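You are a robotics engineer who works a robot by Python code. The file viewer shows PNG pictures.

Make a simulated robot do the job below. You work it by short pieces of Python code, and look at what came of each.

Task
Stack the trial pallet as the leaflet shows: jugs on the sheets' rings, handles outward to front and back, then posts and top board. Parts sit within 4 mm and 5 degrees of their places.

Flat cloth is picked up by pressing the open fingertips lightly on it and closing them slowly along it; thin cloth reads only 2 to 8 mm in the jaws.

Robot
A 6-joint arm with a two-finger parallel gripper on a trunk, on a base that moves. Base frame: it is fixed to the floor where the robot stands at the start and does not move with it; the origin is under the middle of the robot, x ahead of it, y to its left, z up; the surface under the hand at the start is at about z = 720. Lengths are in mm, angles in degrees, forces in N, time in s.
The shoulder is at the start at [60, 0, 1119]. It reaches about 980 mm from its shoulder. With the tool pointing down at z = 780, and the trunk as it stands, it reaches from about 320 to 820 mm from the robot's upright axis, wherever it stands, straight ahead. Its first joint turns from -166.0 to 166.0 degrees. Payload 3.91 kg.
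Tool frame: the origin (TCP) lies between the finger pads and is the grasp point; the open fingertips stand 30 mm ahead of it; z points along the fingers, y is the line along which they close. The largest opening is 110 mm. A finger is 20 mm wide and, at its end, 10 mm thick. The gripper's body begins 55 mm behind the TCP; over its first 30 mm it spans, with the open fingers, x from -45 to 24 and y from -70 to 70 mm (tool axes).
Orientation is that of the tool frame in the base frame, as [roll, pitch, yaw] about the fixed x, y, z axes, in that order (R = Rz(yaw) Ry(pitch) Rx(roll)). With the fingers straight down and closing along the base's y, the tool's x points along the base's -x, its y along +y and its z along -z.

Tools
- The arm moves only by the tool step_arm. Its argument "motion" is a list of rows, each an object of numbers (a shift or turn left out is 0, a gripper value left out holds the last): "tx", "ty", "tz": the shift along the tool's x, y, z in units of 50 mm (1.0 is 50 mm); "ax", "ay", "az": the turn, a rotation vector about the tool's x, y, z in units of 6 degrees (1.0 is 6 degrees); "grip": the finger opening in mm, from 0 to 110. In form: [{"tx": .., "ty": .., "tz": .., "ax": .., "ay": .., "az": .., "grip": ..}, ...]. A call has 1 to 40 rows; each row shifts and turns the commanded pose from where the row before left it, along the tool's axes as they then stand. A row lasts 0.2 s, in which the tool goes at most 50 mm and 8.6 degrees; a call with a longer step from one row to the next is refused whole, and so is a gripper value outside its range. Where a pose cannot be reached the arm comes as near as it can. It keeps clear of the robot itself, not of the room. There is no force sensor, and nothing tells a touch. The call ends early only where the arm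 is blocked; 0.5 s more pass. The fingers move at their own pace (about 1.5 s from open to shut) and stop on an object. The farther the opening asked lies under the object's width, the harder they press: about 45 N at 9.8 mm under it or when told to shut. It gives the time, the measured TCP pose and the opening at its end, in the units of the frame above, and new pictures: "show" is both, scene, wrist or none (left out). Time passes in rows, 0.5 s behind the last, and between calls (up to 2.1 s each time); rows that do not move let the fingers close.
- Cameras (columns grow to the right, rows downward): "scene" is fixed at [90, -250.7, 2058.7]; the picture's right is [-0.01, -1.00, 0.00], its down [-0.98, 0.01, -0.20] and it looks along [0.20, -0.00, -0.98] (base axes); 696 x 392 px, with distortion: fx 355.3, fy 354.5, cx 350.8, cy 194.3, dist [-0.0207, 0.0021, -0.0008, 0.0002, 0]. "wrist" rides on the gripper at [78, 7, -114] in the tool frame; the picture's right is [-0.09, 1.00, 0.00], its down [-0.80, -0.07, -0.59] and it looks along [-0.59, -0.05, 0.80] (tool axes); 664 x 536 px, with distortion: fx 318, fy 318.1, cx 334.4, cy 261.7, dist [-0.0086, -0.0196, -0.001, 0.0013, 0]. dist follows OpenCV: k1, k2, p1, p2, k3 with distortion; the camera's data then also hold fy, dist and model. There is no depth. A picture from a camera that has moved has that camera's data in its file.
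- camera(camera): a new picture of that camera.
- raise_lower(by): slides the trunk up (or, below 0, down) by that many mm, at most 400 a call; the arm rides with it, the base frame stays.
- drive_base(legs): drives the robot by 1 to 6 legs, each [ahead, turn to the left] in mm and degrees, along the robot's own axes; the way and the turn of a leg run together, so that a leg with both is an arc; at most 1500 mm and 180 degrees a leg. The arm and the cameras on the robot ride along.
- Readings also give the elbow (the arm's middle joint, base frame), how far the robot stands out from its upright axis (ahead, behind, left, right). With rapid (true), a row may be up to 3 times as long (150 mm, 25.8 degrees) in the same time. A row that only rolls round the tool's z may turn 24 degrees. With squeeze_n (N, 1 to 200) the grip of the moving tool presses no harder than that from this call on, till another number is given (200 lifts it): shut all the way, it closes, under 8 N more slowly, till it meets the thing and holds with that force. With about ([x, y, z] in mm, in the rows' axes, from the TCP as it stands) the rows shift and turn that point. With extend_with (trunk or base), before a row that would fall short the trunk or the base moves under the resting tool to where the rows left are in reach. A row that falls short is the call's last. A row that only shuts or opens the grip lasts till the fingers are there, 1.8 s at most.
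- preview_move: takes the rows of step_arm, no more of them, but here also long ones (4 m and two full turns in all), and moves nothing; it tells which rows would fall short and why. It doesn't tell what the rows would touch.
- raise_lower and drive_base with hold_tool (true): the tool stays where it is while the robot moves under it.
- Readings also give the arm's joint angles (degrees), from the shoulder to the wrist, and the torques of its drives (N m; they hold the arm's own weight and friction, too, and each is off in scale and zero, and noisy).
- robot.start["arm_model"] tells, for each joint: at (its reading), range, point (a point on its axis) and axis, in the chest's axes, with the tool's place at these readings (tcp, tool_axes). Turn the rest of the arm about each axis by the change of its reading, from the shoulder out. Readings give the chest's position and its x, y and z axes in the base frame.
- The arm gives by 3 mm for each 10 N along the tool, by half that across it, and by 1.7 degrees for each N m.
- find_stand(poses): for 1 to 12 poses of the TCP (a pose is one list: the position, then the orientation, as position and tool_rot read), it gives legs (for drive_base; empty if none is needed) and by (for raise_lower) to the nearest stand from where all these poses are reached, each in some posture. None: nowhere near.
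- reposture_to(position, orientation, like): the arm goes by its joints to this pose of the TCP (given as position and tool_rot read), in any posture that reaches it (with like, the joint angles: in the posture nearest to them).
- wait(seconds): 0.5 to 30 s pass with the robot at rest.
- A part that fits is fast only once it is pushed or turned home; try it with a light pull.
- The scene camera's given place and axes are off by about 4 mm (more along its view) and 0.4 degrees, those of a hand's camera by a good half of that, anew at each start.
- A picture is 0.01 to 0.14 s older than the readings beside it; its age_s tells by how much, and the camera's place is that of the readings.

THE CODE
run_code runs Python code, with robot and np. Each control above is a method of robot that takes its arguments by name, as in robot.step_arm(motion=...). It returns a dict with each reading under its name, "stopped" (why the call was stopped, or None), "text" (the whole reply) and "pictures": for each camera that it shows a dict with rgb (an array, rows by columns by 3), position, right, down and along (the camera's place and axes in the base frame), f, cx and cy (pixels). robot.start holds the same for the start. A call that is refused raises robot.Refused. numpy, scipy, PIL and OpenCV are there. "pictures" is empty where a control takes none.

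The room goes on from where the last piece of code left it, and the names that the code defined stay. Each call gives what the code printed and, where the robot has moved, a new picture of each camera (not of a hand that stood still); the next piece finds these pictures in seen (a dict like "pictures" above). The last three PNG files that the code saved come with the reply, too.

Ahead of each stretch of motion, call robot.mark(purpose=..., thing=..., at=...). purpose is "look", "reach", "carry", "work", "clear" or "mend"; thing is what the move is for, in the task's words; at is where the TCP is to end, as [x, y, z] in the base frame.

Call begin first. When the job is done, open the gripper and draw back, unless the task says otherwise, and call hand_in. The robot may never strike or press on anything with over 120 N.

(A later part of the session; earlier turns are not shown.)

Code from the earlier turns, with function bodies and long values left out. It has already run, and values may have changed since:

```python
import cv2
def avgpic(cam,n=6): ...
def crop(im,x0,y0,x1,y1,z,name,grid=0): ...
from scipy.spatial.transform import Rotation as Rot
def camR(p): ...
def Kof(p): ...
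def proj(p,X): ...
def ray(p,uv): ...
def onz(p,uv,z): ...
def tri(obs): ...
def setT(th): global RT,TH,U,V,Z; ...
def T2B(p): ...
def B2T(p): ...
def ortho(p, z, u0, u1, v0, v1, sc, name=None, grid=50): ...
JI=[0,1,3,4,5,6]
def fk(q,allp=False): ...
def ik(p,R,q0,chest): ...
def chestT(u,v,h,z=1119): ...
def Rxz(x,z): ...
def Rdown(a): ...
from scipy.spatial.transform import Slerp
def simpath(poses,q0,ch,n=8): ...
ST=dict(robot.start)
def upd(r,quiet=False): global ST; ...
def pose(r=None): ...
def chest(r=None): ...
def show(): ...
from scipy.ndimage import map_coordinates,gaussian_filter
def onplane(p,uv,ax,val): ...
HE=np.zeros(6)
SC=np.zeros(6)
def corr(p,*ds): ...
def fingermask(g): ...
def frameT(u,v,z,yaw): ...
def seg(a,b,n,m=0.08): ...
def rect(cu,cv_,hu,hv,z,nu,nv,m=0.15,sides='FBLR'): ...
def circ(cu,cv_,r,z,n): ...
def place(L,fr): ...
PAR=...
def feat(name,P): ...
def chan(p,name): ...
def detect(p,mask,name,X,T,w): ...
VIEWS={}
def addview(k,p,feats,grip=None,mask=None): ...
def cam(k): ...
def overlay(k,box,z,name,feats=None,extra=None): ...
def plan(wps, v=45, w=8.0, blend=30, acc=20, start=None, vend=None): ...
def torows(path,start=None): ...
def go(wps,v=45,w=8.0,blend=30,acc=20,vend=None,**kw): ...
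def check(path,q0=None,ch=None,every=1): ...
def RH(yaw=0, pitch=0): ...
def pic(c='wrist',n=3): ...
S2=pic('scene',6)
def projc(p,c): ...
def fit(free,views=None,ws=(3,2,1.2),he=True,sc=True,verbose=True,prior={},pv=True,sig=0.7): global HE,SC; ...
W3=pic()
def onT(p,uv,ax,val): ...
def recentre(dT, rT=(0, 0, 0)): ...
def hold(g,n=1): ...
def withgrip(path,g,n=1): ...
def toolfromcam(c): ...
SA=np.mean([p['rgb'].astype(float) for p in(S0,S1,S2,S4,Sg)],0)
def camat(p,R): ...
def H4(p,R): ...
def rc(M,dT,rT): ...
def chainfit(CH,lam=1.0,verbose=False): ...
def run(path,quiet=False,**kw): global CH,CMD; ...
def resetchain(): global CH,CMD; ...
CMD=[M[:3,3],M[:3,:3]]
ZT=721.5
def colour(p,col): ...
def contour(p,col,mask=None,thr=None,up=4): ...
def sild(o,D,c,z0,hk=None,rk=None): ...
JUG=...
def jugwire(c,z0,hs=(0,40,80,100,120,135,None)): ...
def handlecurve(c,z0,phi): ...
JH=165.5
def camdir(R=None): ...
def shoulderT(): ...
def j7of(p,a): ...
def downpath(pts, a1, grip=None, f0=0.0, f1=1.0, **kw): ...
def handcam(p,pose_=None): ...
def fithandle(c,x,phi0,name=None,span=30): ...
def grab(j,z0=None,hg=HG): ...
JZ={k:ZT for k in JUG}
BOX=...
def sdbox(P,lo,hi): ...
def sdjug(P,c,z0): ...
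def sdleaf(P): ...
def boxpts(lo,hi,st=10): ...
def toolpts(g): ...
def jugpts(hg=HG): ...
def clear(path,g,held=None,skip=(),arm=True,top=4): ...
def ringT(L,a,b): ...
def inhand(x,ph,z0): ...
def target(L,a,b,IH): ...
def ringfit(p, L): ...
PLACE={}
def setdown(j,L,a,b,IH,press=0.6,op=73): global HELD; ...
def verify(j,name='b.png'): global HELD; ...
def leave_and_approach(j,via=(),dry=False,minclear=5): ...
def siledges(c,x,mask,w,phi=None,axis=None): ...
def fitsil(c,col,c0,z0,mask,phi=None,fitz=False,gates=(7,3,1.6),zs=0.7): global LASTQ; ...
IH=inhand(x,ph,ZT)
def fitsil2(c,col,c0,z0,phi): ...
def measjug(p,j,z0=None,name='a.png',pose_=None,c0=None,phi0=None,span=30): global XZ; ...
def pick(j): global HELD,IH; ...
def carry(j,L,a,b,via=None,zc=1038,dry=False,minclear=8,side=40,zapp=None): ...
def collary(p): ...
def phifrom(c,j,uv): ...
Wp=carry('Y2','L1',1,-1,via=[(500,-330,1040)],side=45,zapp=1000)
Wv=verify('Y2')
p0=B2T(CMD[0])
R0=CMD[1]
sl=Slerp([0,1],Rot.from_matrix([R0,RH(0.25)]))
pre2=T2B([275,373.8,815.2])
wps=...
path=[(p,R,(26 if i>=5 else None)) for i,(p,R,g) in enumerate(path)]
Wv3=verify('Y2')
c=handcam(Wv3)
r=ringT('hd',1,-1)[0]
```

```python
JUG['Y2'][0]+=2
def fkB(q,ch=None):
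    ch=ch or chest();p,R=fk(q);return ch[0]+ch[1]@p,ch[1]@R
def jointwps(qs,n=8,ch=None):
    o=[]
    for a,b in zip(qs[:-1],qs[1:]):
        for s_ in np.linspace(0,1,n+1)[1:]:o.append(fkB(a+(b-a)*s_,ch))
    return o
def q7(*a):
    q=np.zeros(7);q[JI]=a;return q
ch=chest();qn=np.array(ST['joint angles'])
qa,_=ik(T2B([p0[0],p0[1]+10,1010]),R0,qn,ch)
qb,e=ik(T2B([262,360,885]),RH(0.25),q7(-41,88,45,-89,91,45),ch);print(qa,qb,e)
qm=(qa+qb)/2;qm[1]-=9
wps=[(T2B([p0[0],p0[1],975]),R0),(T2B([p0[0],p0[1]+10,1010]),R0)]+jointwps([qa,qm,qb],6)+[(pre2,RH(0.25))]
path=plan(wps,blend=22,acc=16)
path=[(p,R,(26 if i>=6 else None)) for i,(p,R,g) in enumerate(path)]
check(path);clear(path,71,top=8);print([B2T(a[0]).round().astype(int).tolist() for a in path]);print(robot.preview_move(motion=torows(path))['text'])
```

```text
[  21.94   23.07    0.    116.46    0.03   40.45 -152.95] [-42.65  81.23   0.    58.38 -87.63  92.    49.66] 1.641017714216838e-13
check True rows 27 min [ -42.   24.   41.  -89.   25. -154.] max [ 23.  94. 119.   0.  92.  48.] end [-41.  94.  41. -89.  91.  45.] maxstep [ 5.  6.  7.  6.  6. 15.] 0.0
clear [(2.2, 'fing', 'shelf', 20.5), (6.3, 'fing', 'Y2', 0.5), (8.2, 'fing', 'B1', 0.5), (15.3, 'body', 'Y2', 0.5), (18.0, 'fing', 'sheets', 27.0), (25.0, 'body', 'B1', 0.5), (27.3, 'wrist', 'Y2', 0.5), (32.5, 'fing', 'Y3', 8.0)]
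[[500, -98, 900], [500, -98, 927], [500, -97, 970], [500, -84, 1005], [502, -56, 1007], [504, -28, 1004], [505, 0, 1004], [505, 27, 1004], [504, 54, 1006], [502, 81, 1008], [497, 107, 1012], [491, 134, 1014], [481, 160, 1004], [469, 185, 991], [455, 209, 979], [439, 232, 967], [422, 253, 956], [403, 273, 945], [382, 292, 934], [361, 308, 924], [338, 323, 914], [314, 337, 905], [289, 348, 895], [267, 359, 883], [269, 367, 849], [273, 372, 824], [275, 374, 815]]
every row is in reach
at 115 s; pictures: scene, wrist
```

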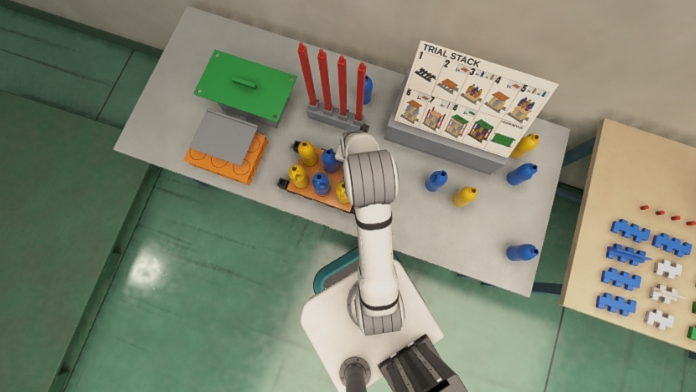

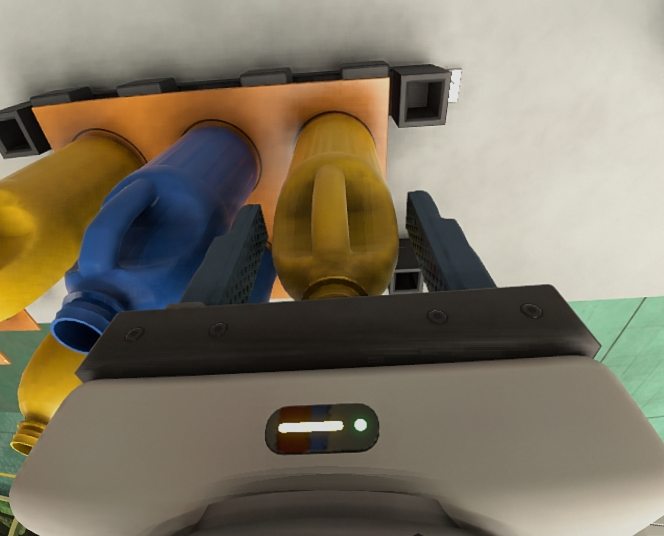

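```python
qb,e=ik(T2B([258,360,905]),RH(0.25),qb,ch);qm=(qa+qb)/2;qm[1]-=8
wps=[(T2B([p0[0],p0[1],975]),R0),(T2B([p0[0],p0[1]+10,1010]),R0)]+jointwps([qa,qm,qb],6)+[(pre2,RH(0.25))]
path=plan(wps,blend=22,acc=16)
path=[(p,R,(26 if i>=5 else None)) for i,(p,R,g) in enumerate(path)]
assert check(path)[0];clear(path[8:],26,top=8,arm=False)
robot.mark(purpose='reach',thing='sheet',at=T2B([312,373.8,815.2]).tolist())
run(path)
W7=pic();S7=pic('scene',8)
crop(W7,200,0,664,330,3,'a.png',20);crop(S7,250,110,400,240,8,'b.png',20)
```

```text
check True rows 28 min [ -43.   24.   41.  -89.   25. -154.] max [ 23.  94. 119.   0.  92.  49.] end [-41.  94.  41. -89.  91.  45.] maxstep [ 5.  6.  8.  6.  6. 14.] 0.0
clear [(0.0, 'fing', 'B1', 0.5), (18.0, 'fing', 'sheets', 20.0), (19.6, 'fing', 'Y2', 0.5), (30.6, 'fing', 'shelf', 13.5), (35.1, 'fing', 'Y3', 1.0), (58.8, 'body', 'shelf', 10.0), (59.9, 'body', 'Y3', 0.5), (62.2, 'body', 'B1', 0.5)]
  rows 28 t 120.5 TCP [274.05 371.45 814.3 ] read-cmd [-0.95 -2.35 -0.9 ] [-0.1   0.2   0.05] grip 26.3 q [-42  94  43 -88  91  46] cz 1118.6
at 121 s; pictures: scene, wrist, a.png, b.png
```

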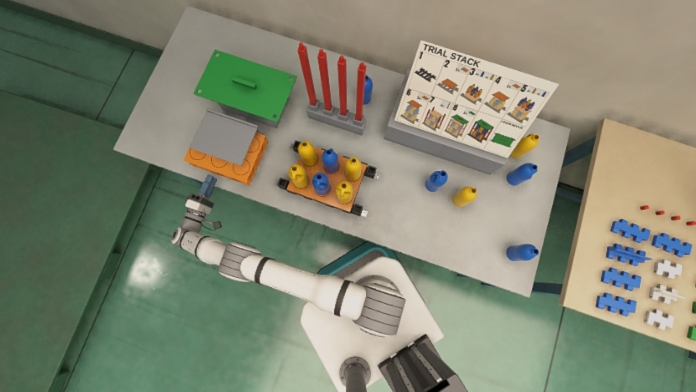

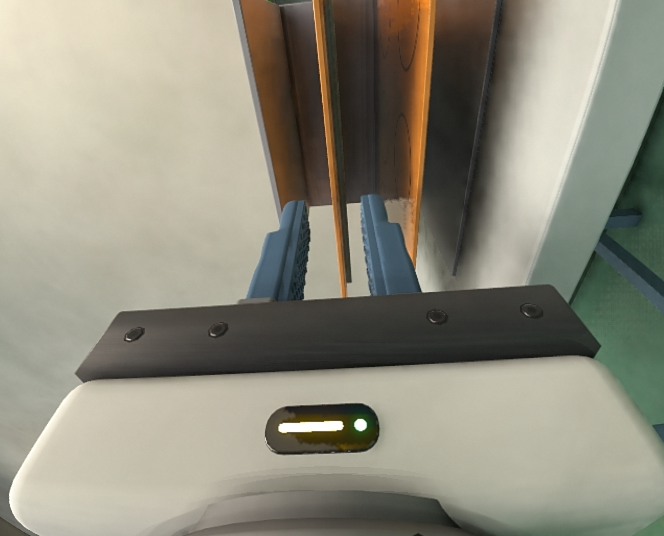

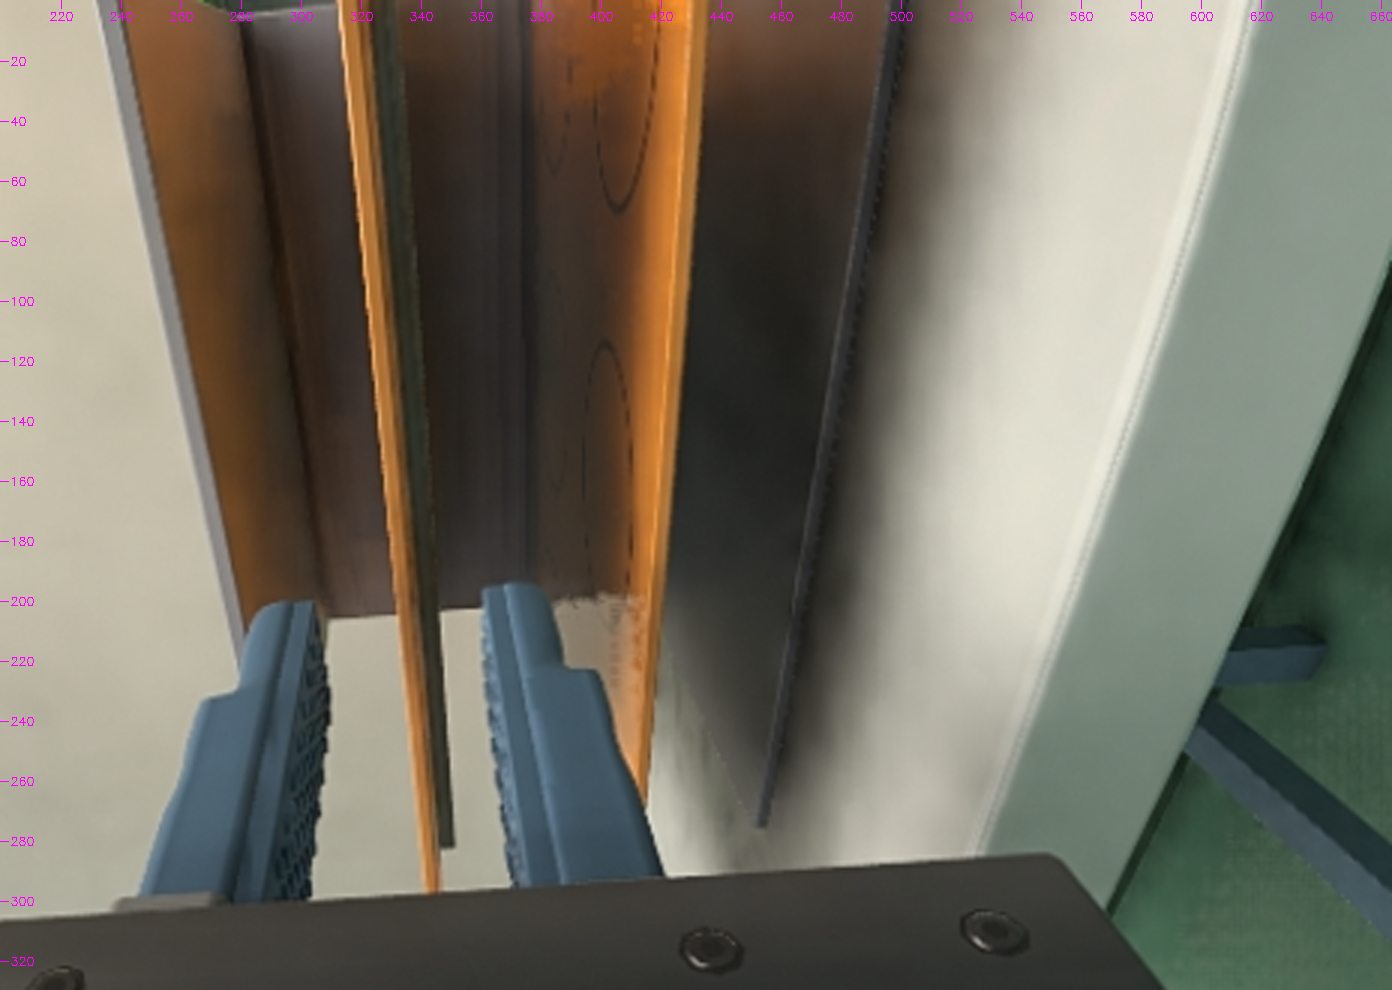

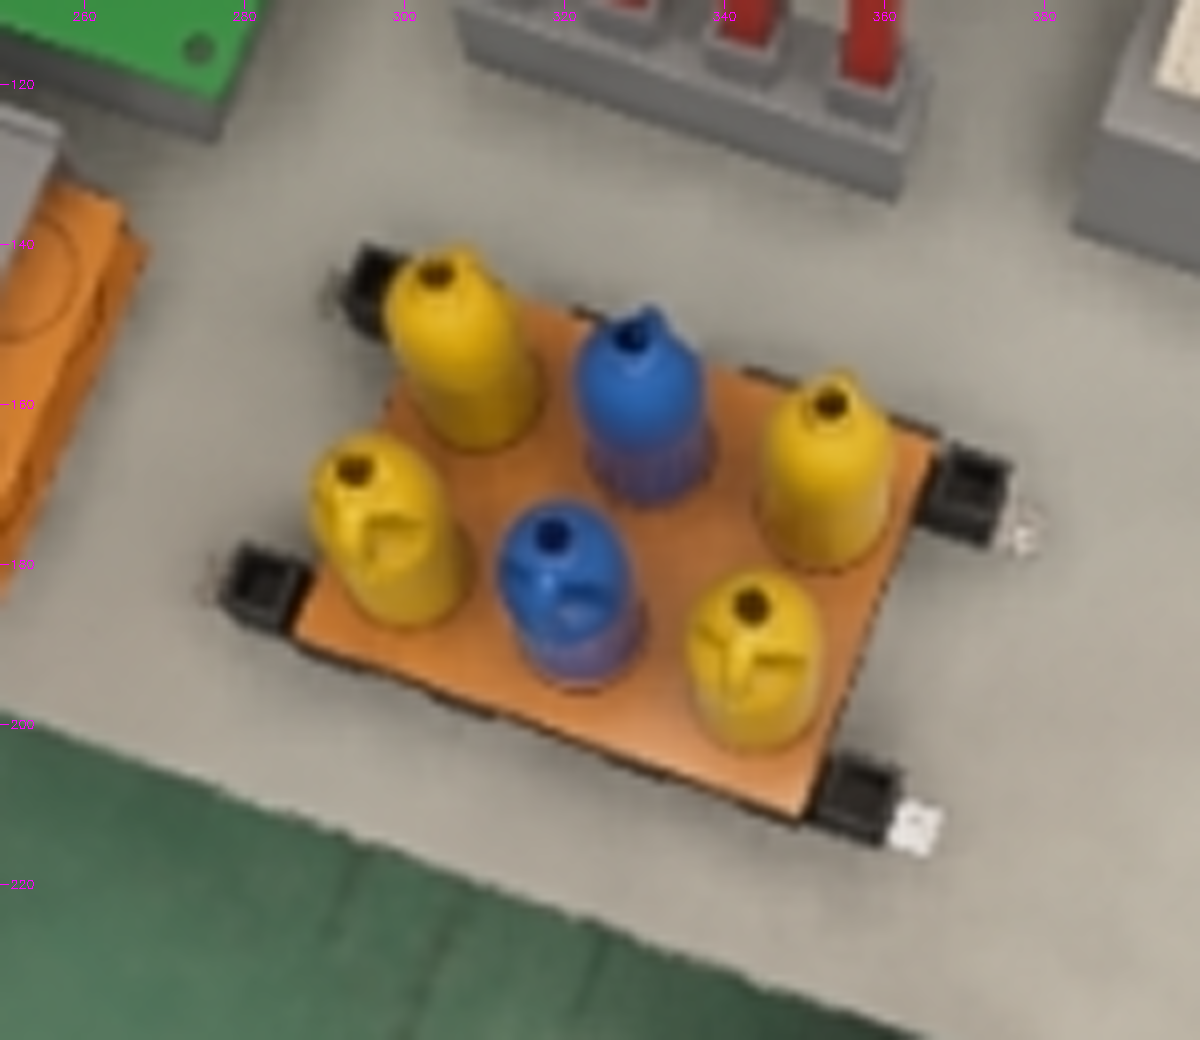

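```python
def necks(p,js,zt=None):
    cs=corr(p,SC);out={}
    for j in js:
        z=JZ[j]+JH-2;c=JUG[j];o=ortho(cs,z,c[0]-15,c[0]+15,c[1]-15,c[1]+15,4).astype(float)[:119,:119];I=o[...,1]
        I=gaussian_filter(I,2);lo=I.min();hi=np.median(I);w=np.clip((lo+0.55*(hi-lo))-I,0,None);yy,xx=np.mgrid[:119,:119];i0=np.unravel_index(I.argmin(),I.shape);w*=np.hypot(yy-i0[0],xx-i0[1])<40
        u=c[0]+15-((w*yy).sum()/w.sum()+.5)/4;v=c[1]+15-((w*xx).sum()/w.sum()+.5)/4;L,a,b=PLACE[j]
        print(j,PLACE[j],'neck - pallet place',(np.array([u,v])-ringT(L,a,b)[1][:2]))
necks(S7,list(PLACE))
c=handcam(W7)
print('sheet2 edge',onT(c,[(313.3,5),(318.5,5),(341.3,290),(344.3,290)],0,323),B2T(CMD[0]))
c3=handcam(W3,(T2B([270.5,374,863.9]),RH(0.28,0.1)));print('ref',onT(c3,[(318.8,5),(323.7,5),(344.3,290),(347.7,290)],0,323))
VIEWS['tmp']=dict(p=corr(c,-HE),w=True,f=['ringhd'],m=fingermask(26),d=np.zeros(6))
for k in('u','v','z','yaw'):PAR['hd'+k]=PAR['s3'+k]
fit('hdu hdv hdz'.split(),['tmp'],ws=(3,2,1.2),he=False,sc=False,pv=False);del VIEWS['tmp'];print([round(PAR['s3'+k],2) for k in('u','v','z','yaw')])
```

```text
Y5 ('L1', -1, 1) neck - pallet place [0.32 0.49]
B3 ('L1', -1, 0) neck - pallet place [ 1.95 -0.19]
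Y4 ('L1', -1, -1) neck - pallet place [ 1.53 -0.74]
Y3 ('L1', 1, 1) neck - pallet place [-1.16 -0.69]
B1 ('L1', 1, 0) neck - pallet place [ 0.04 -0.04]
Y2 ('L1', 1, -1) neck - pallet place [ 0.85 -2.63]
sheet2 edge [[323.   288.09 815.63]
 [323.   288.28 813.56]
 [323.   441.89 815.64]
 [323.   442.07 813.59]] [274.35 373.2  814.79]
ref [[323.   288.91 862.56]
 [323.   289.1  860.55]
 [323.   446.31 862.82]
 [323.   446.52 860.44]]
hdu=417.14(2.53) hdv=375.22(0.49) hdz=769.51(0.47)
[('tmp', 'ringhd', 31, 0.15)]
[np.float64(417.53), np.float64(374.31), np.float64(769.05), np.float64(0.21)]
at 121 s; pictures: none, as the robot has not moved
```

```python
pg=T2B([312,374.3,814.7])
run(withgrip(plan([(pg,RH(0.25))],v=20,acc=10),0),squeeze_n=200)
assert 1<ST['grip_width']<3.2
Wg2=pic();Sg2=pic('scene',6);G2=list(CMD)
c=handcam(Wg2)
VIEWS['tmp']=dict(p=corr(c,-HE),w=True,f=['ringhd'],m=fingermask(2),d=np.zeros(6))
for k in('u','v','z','yaw'):PAR['hd'+k]=PAR['s3'+k]
fit('hdu hdv hdz'.split(),['tmp'],ws=(3,2,1.2),he=False,sc=False,pv=False);del VIEWS['tmp']
print(B2T(CMD[0]))
def sheetpts(ov):return boxpts([-124.8,-1,30-ov],[124.8,1,30-ov+189.5],12)
pp=T2B([453.1-105.6,-10.8,935]);Rp=RH(0.3)
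wps=[(T2B([310,374.3,824]),RH(0.25)),(T2B([150,372,828]),RH(0.25)),(T2B([150,290,965]),RH(0.25)),(T2B([300,20,975]),Rp),(pp+30*Z,Rp),(pp+10*Z,Rp)]
path=plan(wps,v=42,acc=12,blend=18)
BOX['sheets']=([323,249,700],[513,499,769.5]);BOX['shelf2']=([368,274,809],[530,474,813.6])
check(path);clear(path,2,sheetpts(19),skip=('shelf2',),top=8);print([B2T(a[0]).round().astype(int).tolist() for a in path]);print(robot.preview_move(motion=torows(path))['text'])
crop(Wg2,200,0,664,330,3,'a.png',20)
```

```text
rows 5 t 122.4 TCP [312.27 374.5  815.5 ] read-cmd [0.27 0.2  0.8 ] [0.1  0.1  0.05] grip 1.6 q [-38  94  42 -91  89  46] cz 1118.6
hdu=416.55(0.78) hdv=373.97(0.25) hdz=768.79(0.18)
[('tmp', 'ringhd', 49, 0.14)]
[312.01 374.34 815.01]
check True rows 21 min [-53.  50.  40. -99.  89.  44.] max [-30.  94. 139. -78.  99. 103.] end [-30.  56. 138. -99.  92. 103.] maxstep [ 5.  8. 14.  5.  3.  5.] 0.0
clear [(9.9, 'held', 'B1', 21.0), (9.9, 'held', 'B3', 21.0), (9.9, 'held', 'Y2', 21.0), (9.9, 'held', 'Y3', 21.0), (9.9, 'held', 'Y4', 21.0), (9.9, 'held', 'Y5', 21.0), (16.1, 'fing', 'B3', 21.0), (16.5, 'held', 'shelf', 6.5)]
[[309, 374, 821], [292, 374, 824], [261, 374, 825], [221, 373, 826], [181, 372, 827], [151, 366, 837], [150, 346, 871], [150, 326, 905], [150, 305, 940], [156, 280, 964], [175, 246, 967], [194, 211, 968], [214, 176, 969], [233, 141, 971], [252, 106, 972], [272, 71, 973], [291, 35, 974], [319, 8, 971], [341, -7, 964], [347, -11, 952], [347, -11, 945]]
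every row is in reach
at 122 s; pictures: scene, wrist, a.png
```

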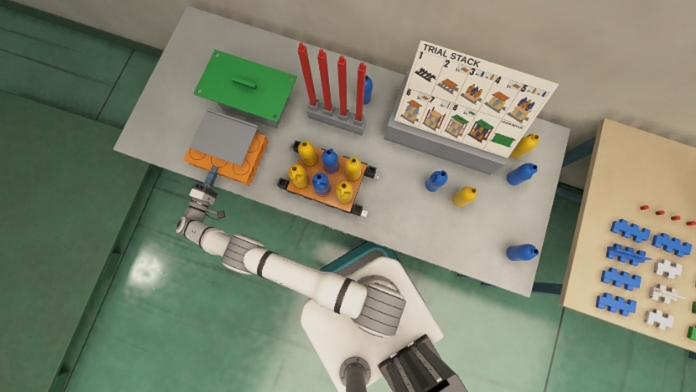

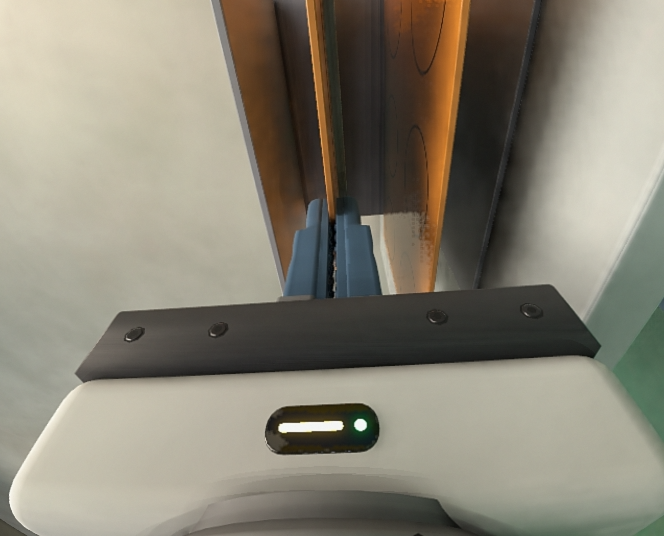

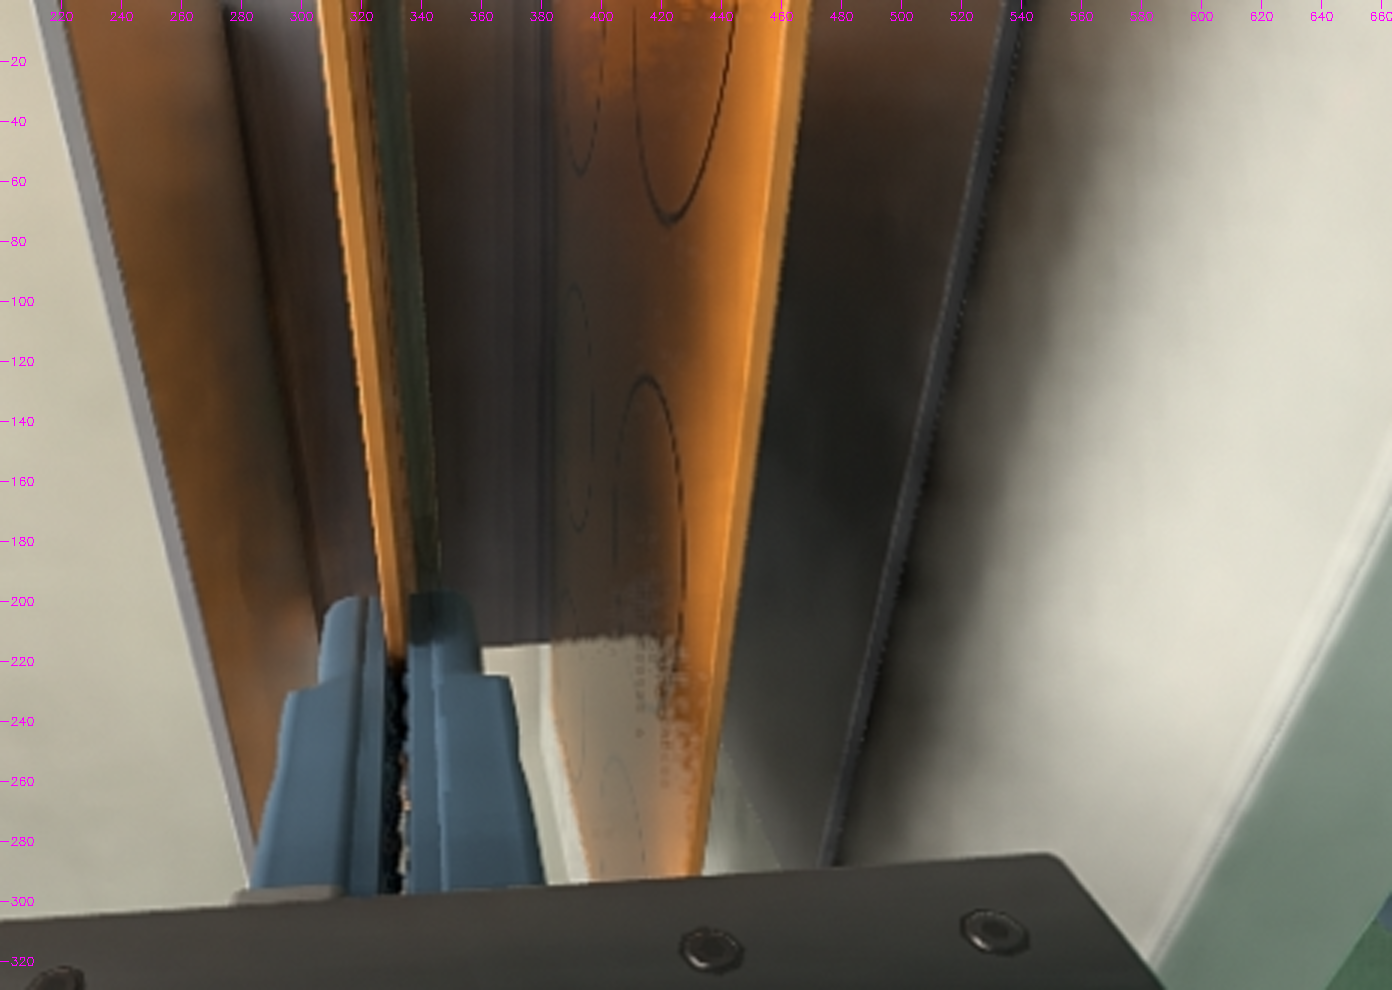

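```python
wps=[(T2B([310,374.3,824]),RH(0.25)),(T2B([136,372,828]),RH(0.25)),(T2B([140,290,965]),RH(0.25)),(T2B([300,20,978]),Rp),(pp+32*Z,Rp),(pp+10*Z,Rp)]
path=plan(wps,v=40,acc=12,blend=18)
assert check(path)[0]
robot.mark(purpose='carry',thing='sheet',at=pp.tolist())
run(path)
W8=pic();S8=pic('scene',8)
def heldsheet(S,z):
    for k in('pit','rol'):PAR.pop('hd'+k,None)
    PAR.update(hdu=PAR['pu'],hdv=PAR['pv'],hdz=z,hdyaw=0.3)
    addview('tmp',S,['ringhd']);fit('hdu hdv hdyaw'.split(),['tmp'],he=False,sc=False);del VIEWS['tmp']
heldsheet(S8,B2T(CMD[0])[2]+1);print(B2T(CMD[0]),B2T(toolfromcam(corr(W8,HE))[0]))
crop(W8,200,0,664,330,3,'a.png',20);crop(S8,250,110,400,240,8,'b.png',20)
```

```text
check True rows 22 min [-54.  50.  37. -99.  89.  42.] max [-30.  95. 139. -78.  99. 103.] end [-30.  56. 138. -99.  92. 103.] maxstep [ 5.  8. 12.  5.  2.  5.] 0.0
  rows 22 t 127.3 TCP [345.12 -10.62 943.6 ] read-cmd [-2.38  0.18 -1.4 ] [0.1 0.1 0. ] grip 1.6 q [-31  56 138 -99  92 104] cz 1118.6
hdu=452.26(0.29) hdv=-11.57(0.29) hdyaw=0.41(0.20)
[('tmp', 'ringhd', 144, 0.12)]
[347.09 -10.79 944.75] [345.11 -11.1  945.15]
at 127 s; pictures: scene, wrist, a.png, b.png
```

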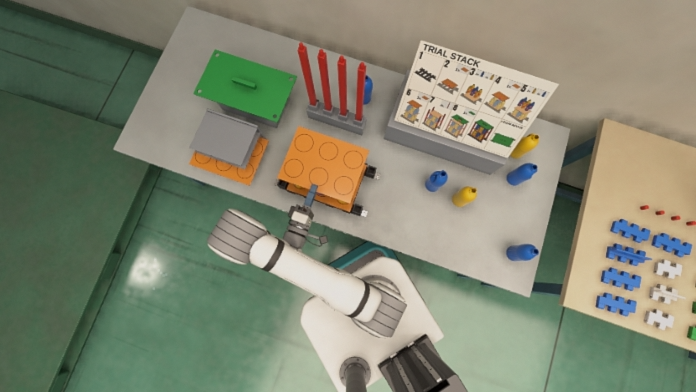

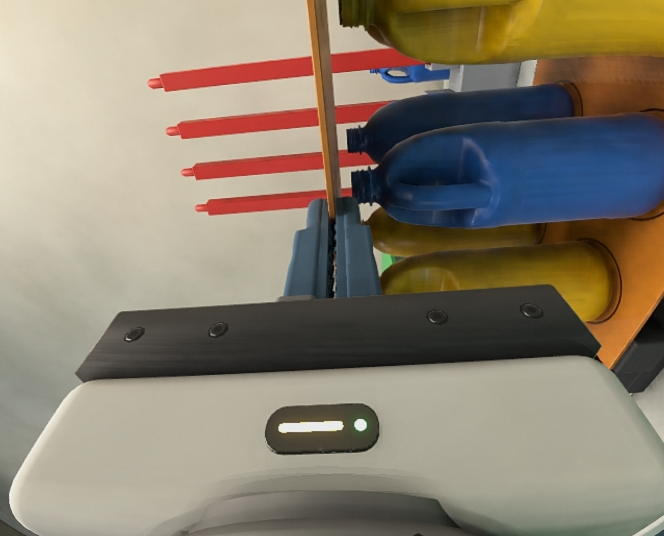

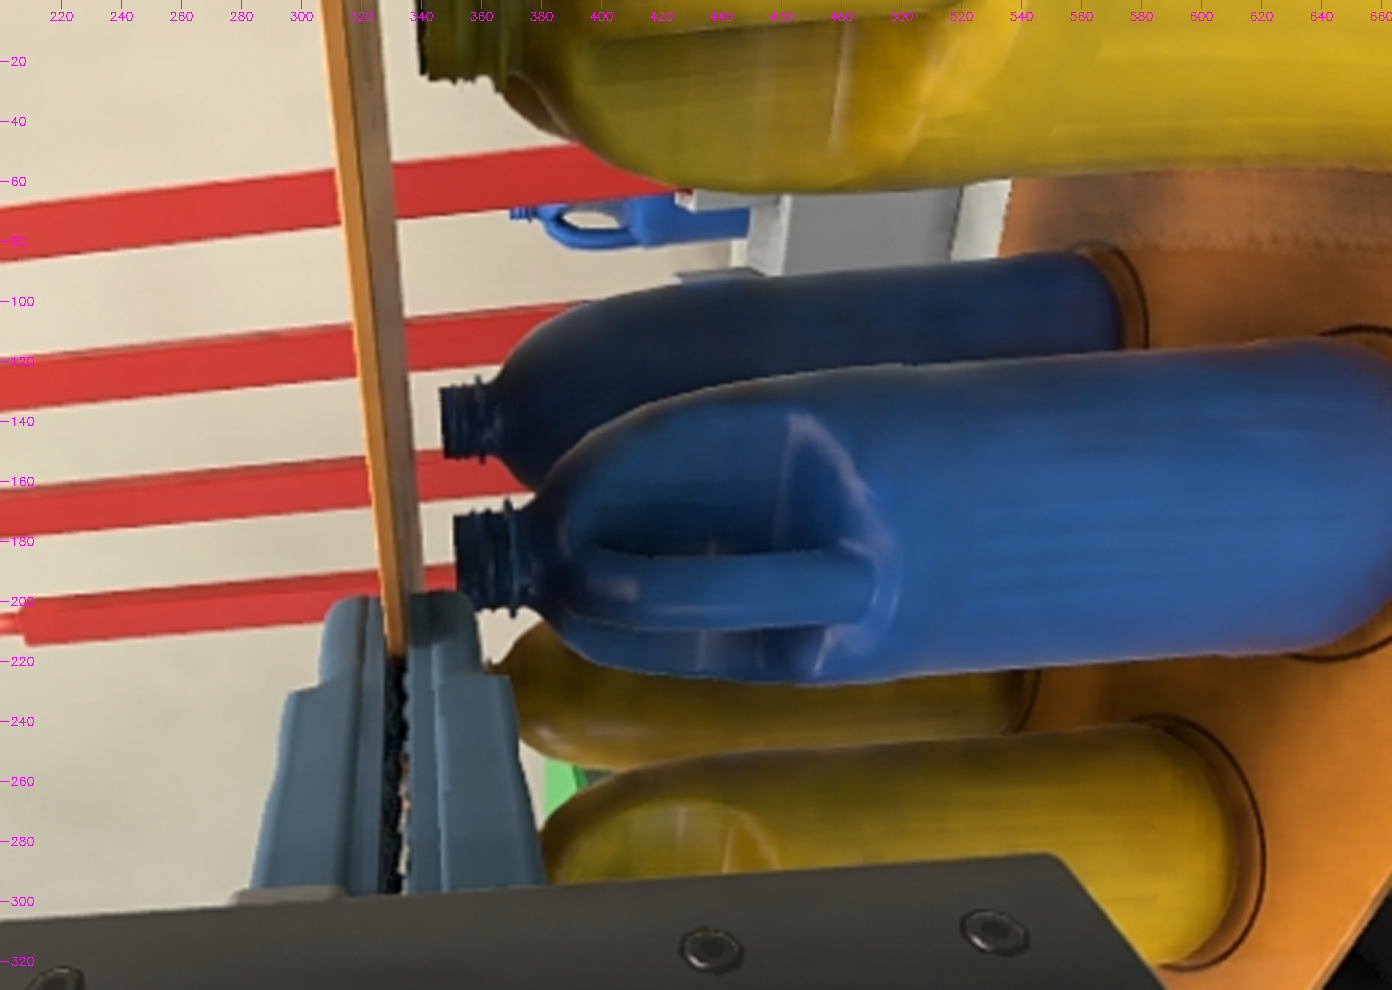

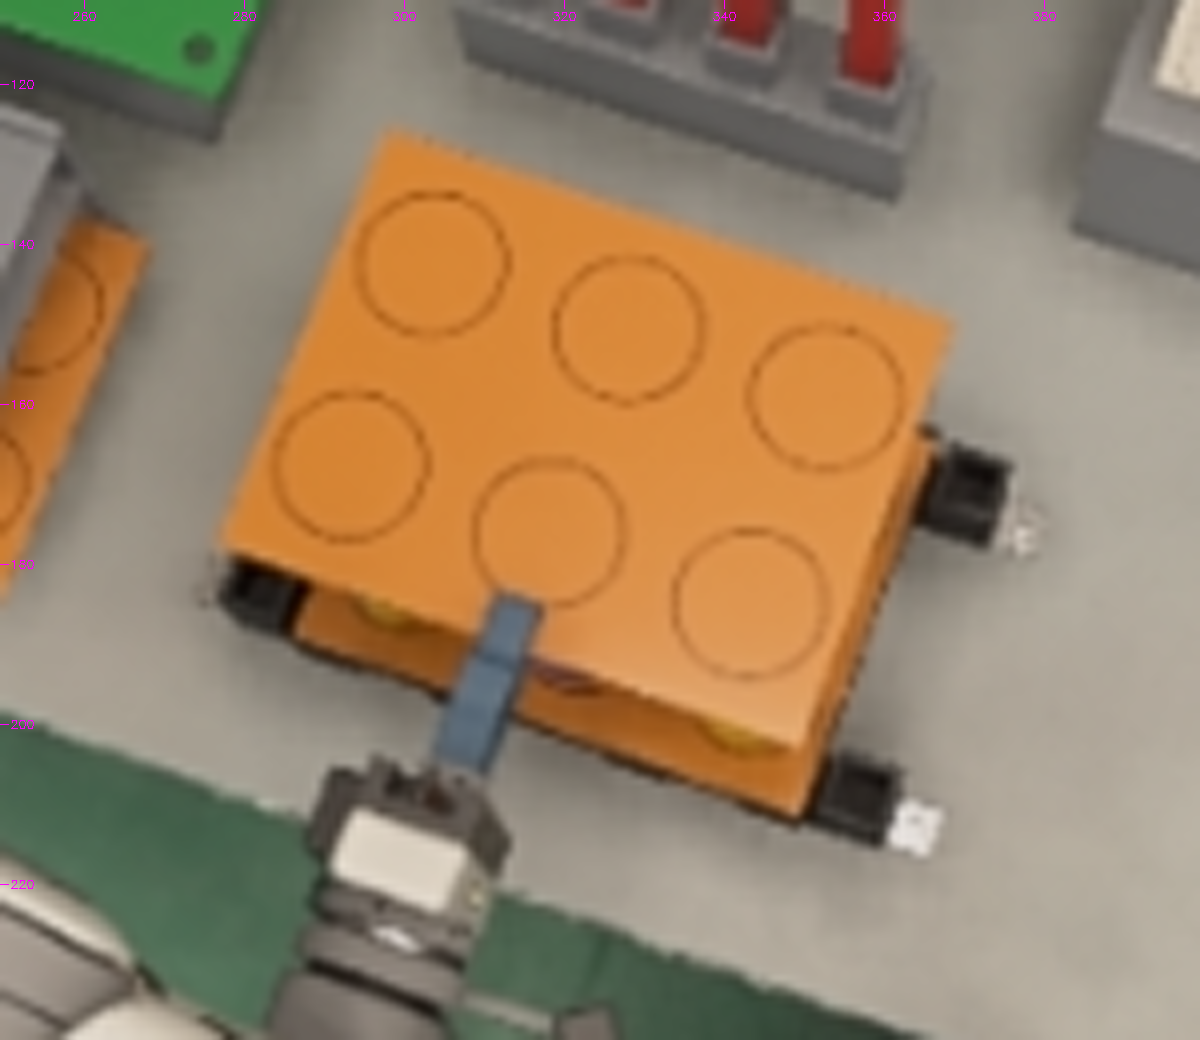

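```python
c=handcam(W8)
print('neck tops',onT(c,[(351.3,185)],0,403),onT(c,[(346.6,140)],0,496),onT(c,[(339,15)],0,403))
print('sheet far underside',onT(c,[(328,30),(333.2,100),(338,170)],0,547.2),'near',onT(c,[(308.6,30),(315.3,30),(326.6,200),(331.6,200)],0,358))
for j in('B3','B1','Y5'):
    print(j,fitsil(c,j[0],JUG[j][:2],JZ[j],fingermask(2),JUG[j][2],True,gates=(5,2.5,1.5),zs=0.1),JUG[j])
for k in('u','v','z','yaw'):PAR['hd'+k]=PAR['L1'+k]
VIEWS['tmp']=dict(p=corr(c,-HE),w=True,f=['ringhd'],m=fingermask(2),d=np.zeros(6))
for j in PLACE:cv2.fillConvexPoly(VIEWS['tmp']['m'],cv2.convexHull(proj(c,jugwire(JUG[j],JZ[j],(3,40,90,110,130))).clip(-3000,3000).astype(np.int32)),1)
fit('hdu hdv hdz'.split(),['tmp'],ws=(4,2,1.2),he=False,sc=False,pv=False);del VIEWS['tmp']
overlay(c,(330,0,664,340),3.5,'a.png',['ringhd'],np.vstack([jugwire(JUG[j],JZ[j],(6,100,None)) for j in('B3','B1','Y5')]))
```

```text
neck tops [[403.  -14.6 934.5]] [[496.   -12.47 934.5 ]] [[403.   -91.81 935.45]]
sheet far underside [[547.2  -85.2  943.27]
 [547.2  -33.51 943.65]
 [547.2   31.31 944.52]] near [[358.   -88.06 945.95]
 [358.   -87.86 943.82]
 [358.   -28.46 946.21]
 [358.   -28.27 944.08]]
B3 (array([398.13, -15.17, 768.99]), 225, 0.32619597782475296) [406.83 -11.11 180.  ]
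B1 (array([501.32, -11.72, 768.82]), 125, 0.3669639078977269) [498.83 -10.79   0.  ]
Y5 (array([406.33,  73.2 , 765.47]), 107, 0.3280001994122621) [406.53  74.89 180.  ]
hdu=453.33(0.56) hdv=-10.96(0.33) hdz=768.33(0.52)
[('tmp', 'ringhd', 26, 0.06)]
at 127 s; pictures: a.png
```

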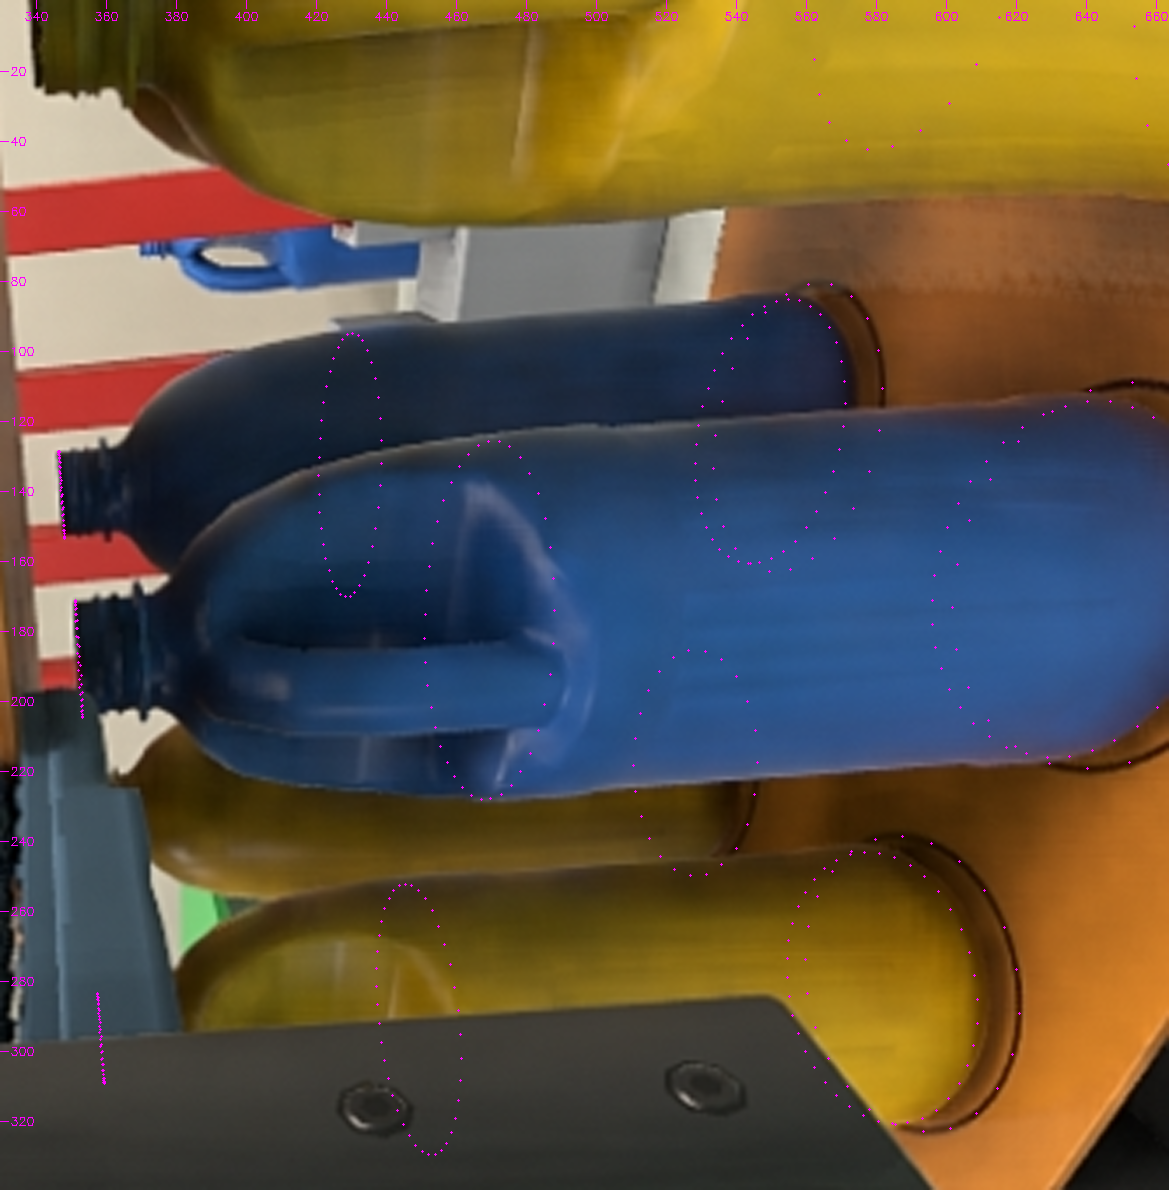

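```python
p1=CMD[0]+T2B([1.4,0.6,-9.3])
run(withgrip(plan([(p1+3*Z,CMD[1]),(p1,CMD[1])],v=6,acc=5,blend=1),14))
W9=pic();S9=pic('scene',8)
heldsheet(S9,936.3)
crop(W9,200,0,664,330,3,'a.png',20)
```

```text
rows 4 t 128.3 TCP [348.8   -9.05 935.7 ] read-cmd [0.31 1.15 0.25] [ 0.09  0.02 -0.01] grip 13.7 q [-30  57 137 -99  92 104] cz 1118.6
hdu=454.54(0.29) hdv=-10.21(0.29) hdyaw=0.37(0.20)
[('tmp', 'ringhd', 144, 0.11)]
at 128 s; pictures: scene, wrist, a.png
```

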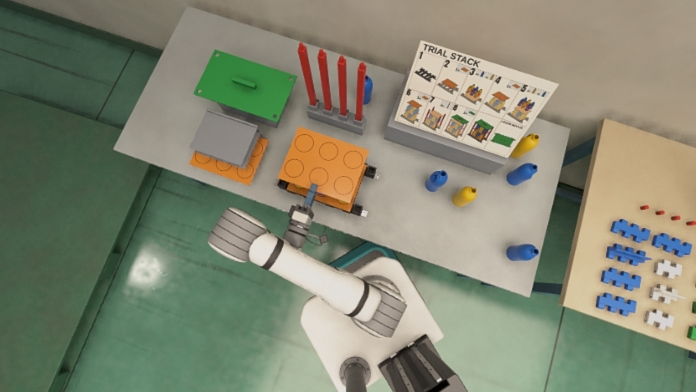

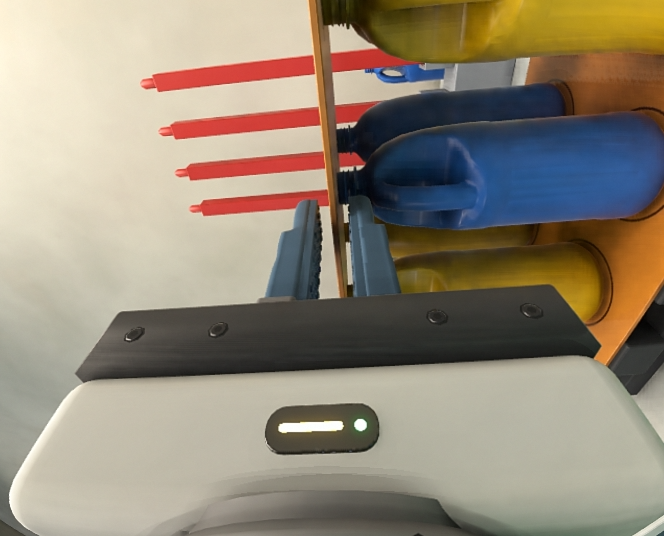

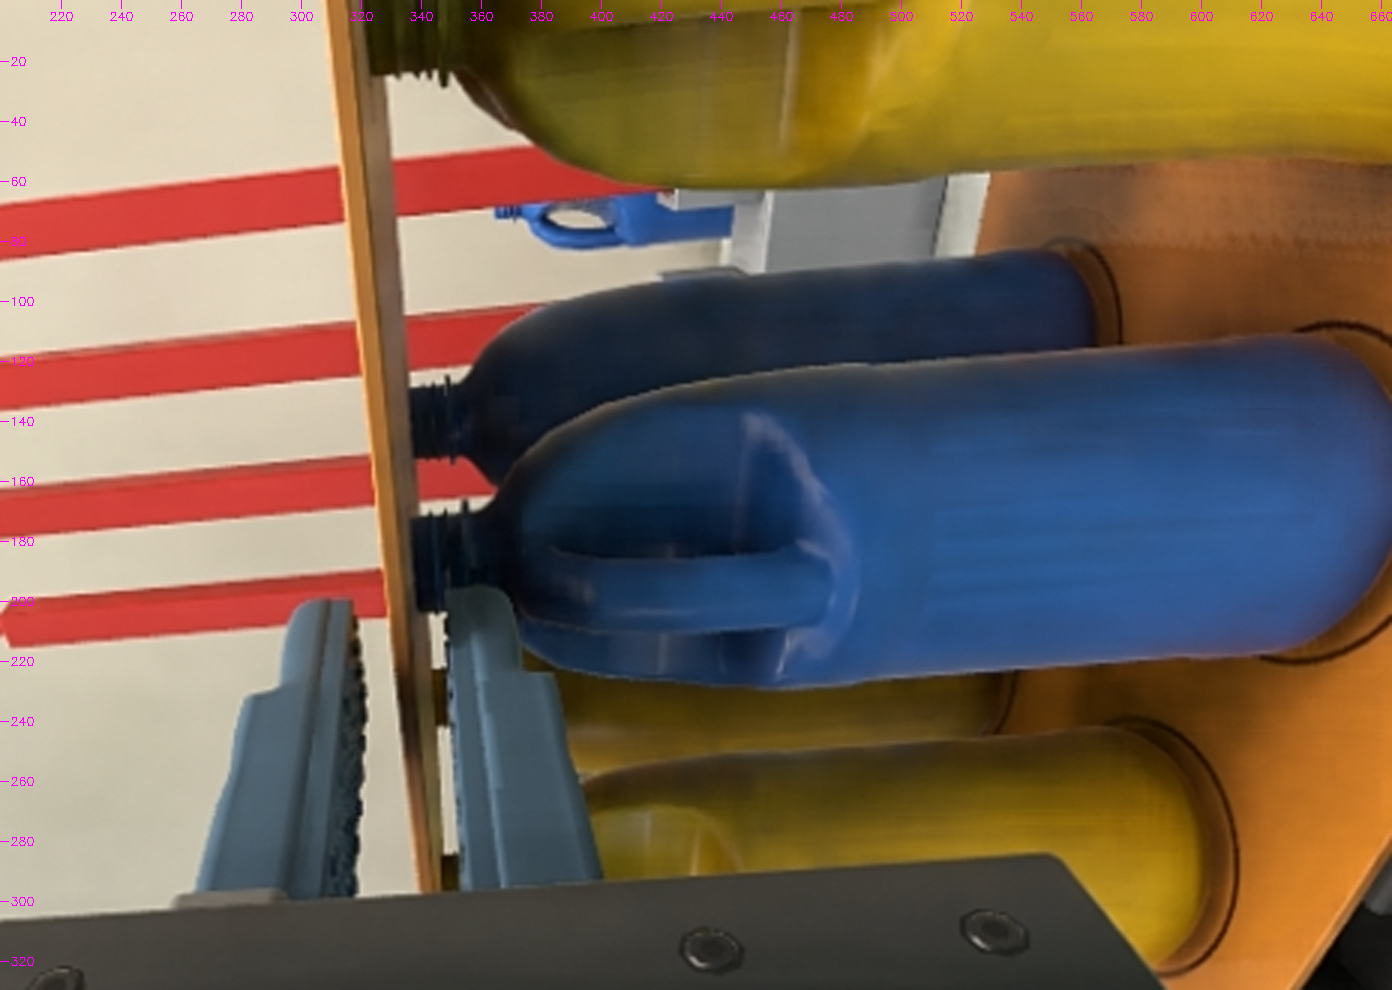

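```python
cs=corr(S2,SC);c1=cam('W1');c5=cam('W5');c6=cam('W6');c0=cam('W0');c9=handcam(W9);c4=cam('W4')
# B0
print('B0 neck',[ (B2T(a[0]),a[1]) for a in [tri([(c1,(107,278.3)),(c9,(365,70.5)),(c4,(252.5,85.5))])]])
print(fitsil(c1,'B',JUG['B0'][:2],ZT,fingermask(110),130,False,(2,1.5)))
for cc,uv in((c1,(130,273)),(c9,(396,79.7)),(c4,(281,94))):phifrom(cc,'B0',uv)
# leaflet and stand corners
for n,obs in dict(LBL=[(cs,(393.8,120.3)),(c5,(279.5,208.5)),(c1,(49.5,173)),(c6,(621,252.5))],LBR=[(cs,(507,157.5)),(c5,(12.5,8))],standTL=[(c5,(297.5,204)),(c1,(68.5,167)),(c6,(635,231))],standBL=[(c5,(347.5,144)),(c1,(118,140.7)),(c0,(115.5,162.5))],standBR=[(cs,(490,173.8)),(c6,(309.3,245))]).items():
    X,e=tri(obs);print(n,B2T(X),np.abs(e).max())
print('top',onT(cs,[(420.3,39.7)],1,-176),onT(cs,[(558.5,84)],1,-606))
print('stand TR',onT(cs,[(504.3,163)],0,685))
crop(SA.astype(np.uint8),490,110,570,195,13,'a.png',10)
overlay(c1,(85,205,180,300),10,'b.png',[],np.vstack([jugwire(JUG['B0'],ZT,(6,90,None)),handlecurve(JUG['B0'],ZT,130)]))
crop(S2,135,155,420,345,4.5,'c.png',20)
```

```text
B0 neck [(array([819.6 , -25.59, 886.65]), [array([2.8, 0.8]), array([-0.8, -1.7]), array([-0.1, -1.2])])]
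(array([823.16, -28.22, 721.5 ]), 30, 0.5332526811957816)
B0 [(0.1, 74), (0.1, 96), (0.2, 92), (0.2, 98), (0.3, 70), (0.3, 76)]
B0 [(0.4, 90), (0.4, 92), (0.4, 94), (0.5, 88), (0.5, 96), (0.5, 98)]
B0 [(0.2, 84), (0.2, 86), (0.2, 88), (0.2, 90), (0.3, 92), (0.3, 110)]
LBL [ 709.93 -177.59  865.69] 0.8
LBR [ 715.52 -598.53  864.35] 0.4
standTL [ 685.27 -161.52  859.19] 0.5
standBL [ 686.84 -160.97  722.28] 0.7
standBR [ 698.42 -603.78  705.49] 0.4
top [[ 886.92 -176.   1091.96]] [[ 879.25 -606.   1105.41]]
stand TR [[ 685.   -589.61  880.77]]
at 128 s; pictures: a.png, b.png, c.png
```

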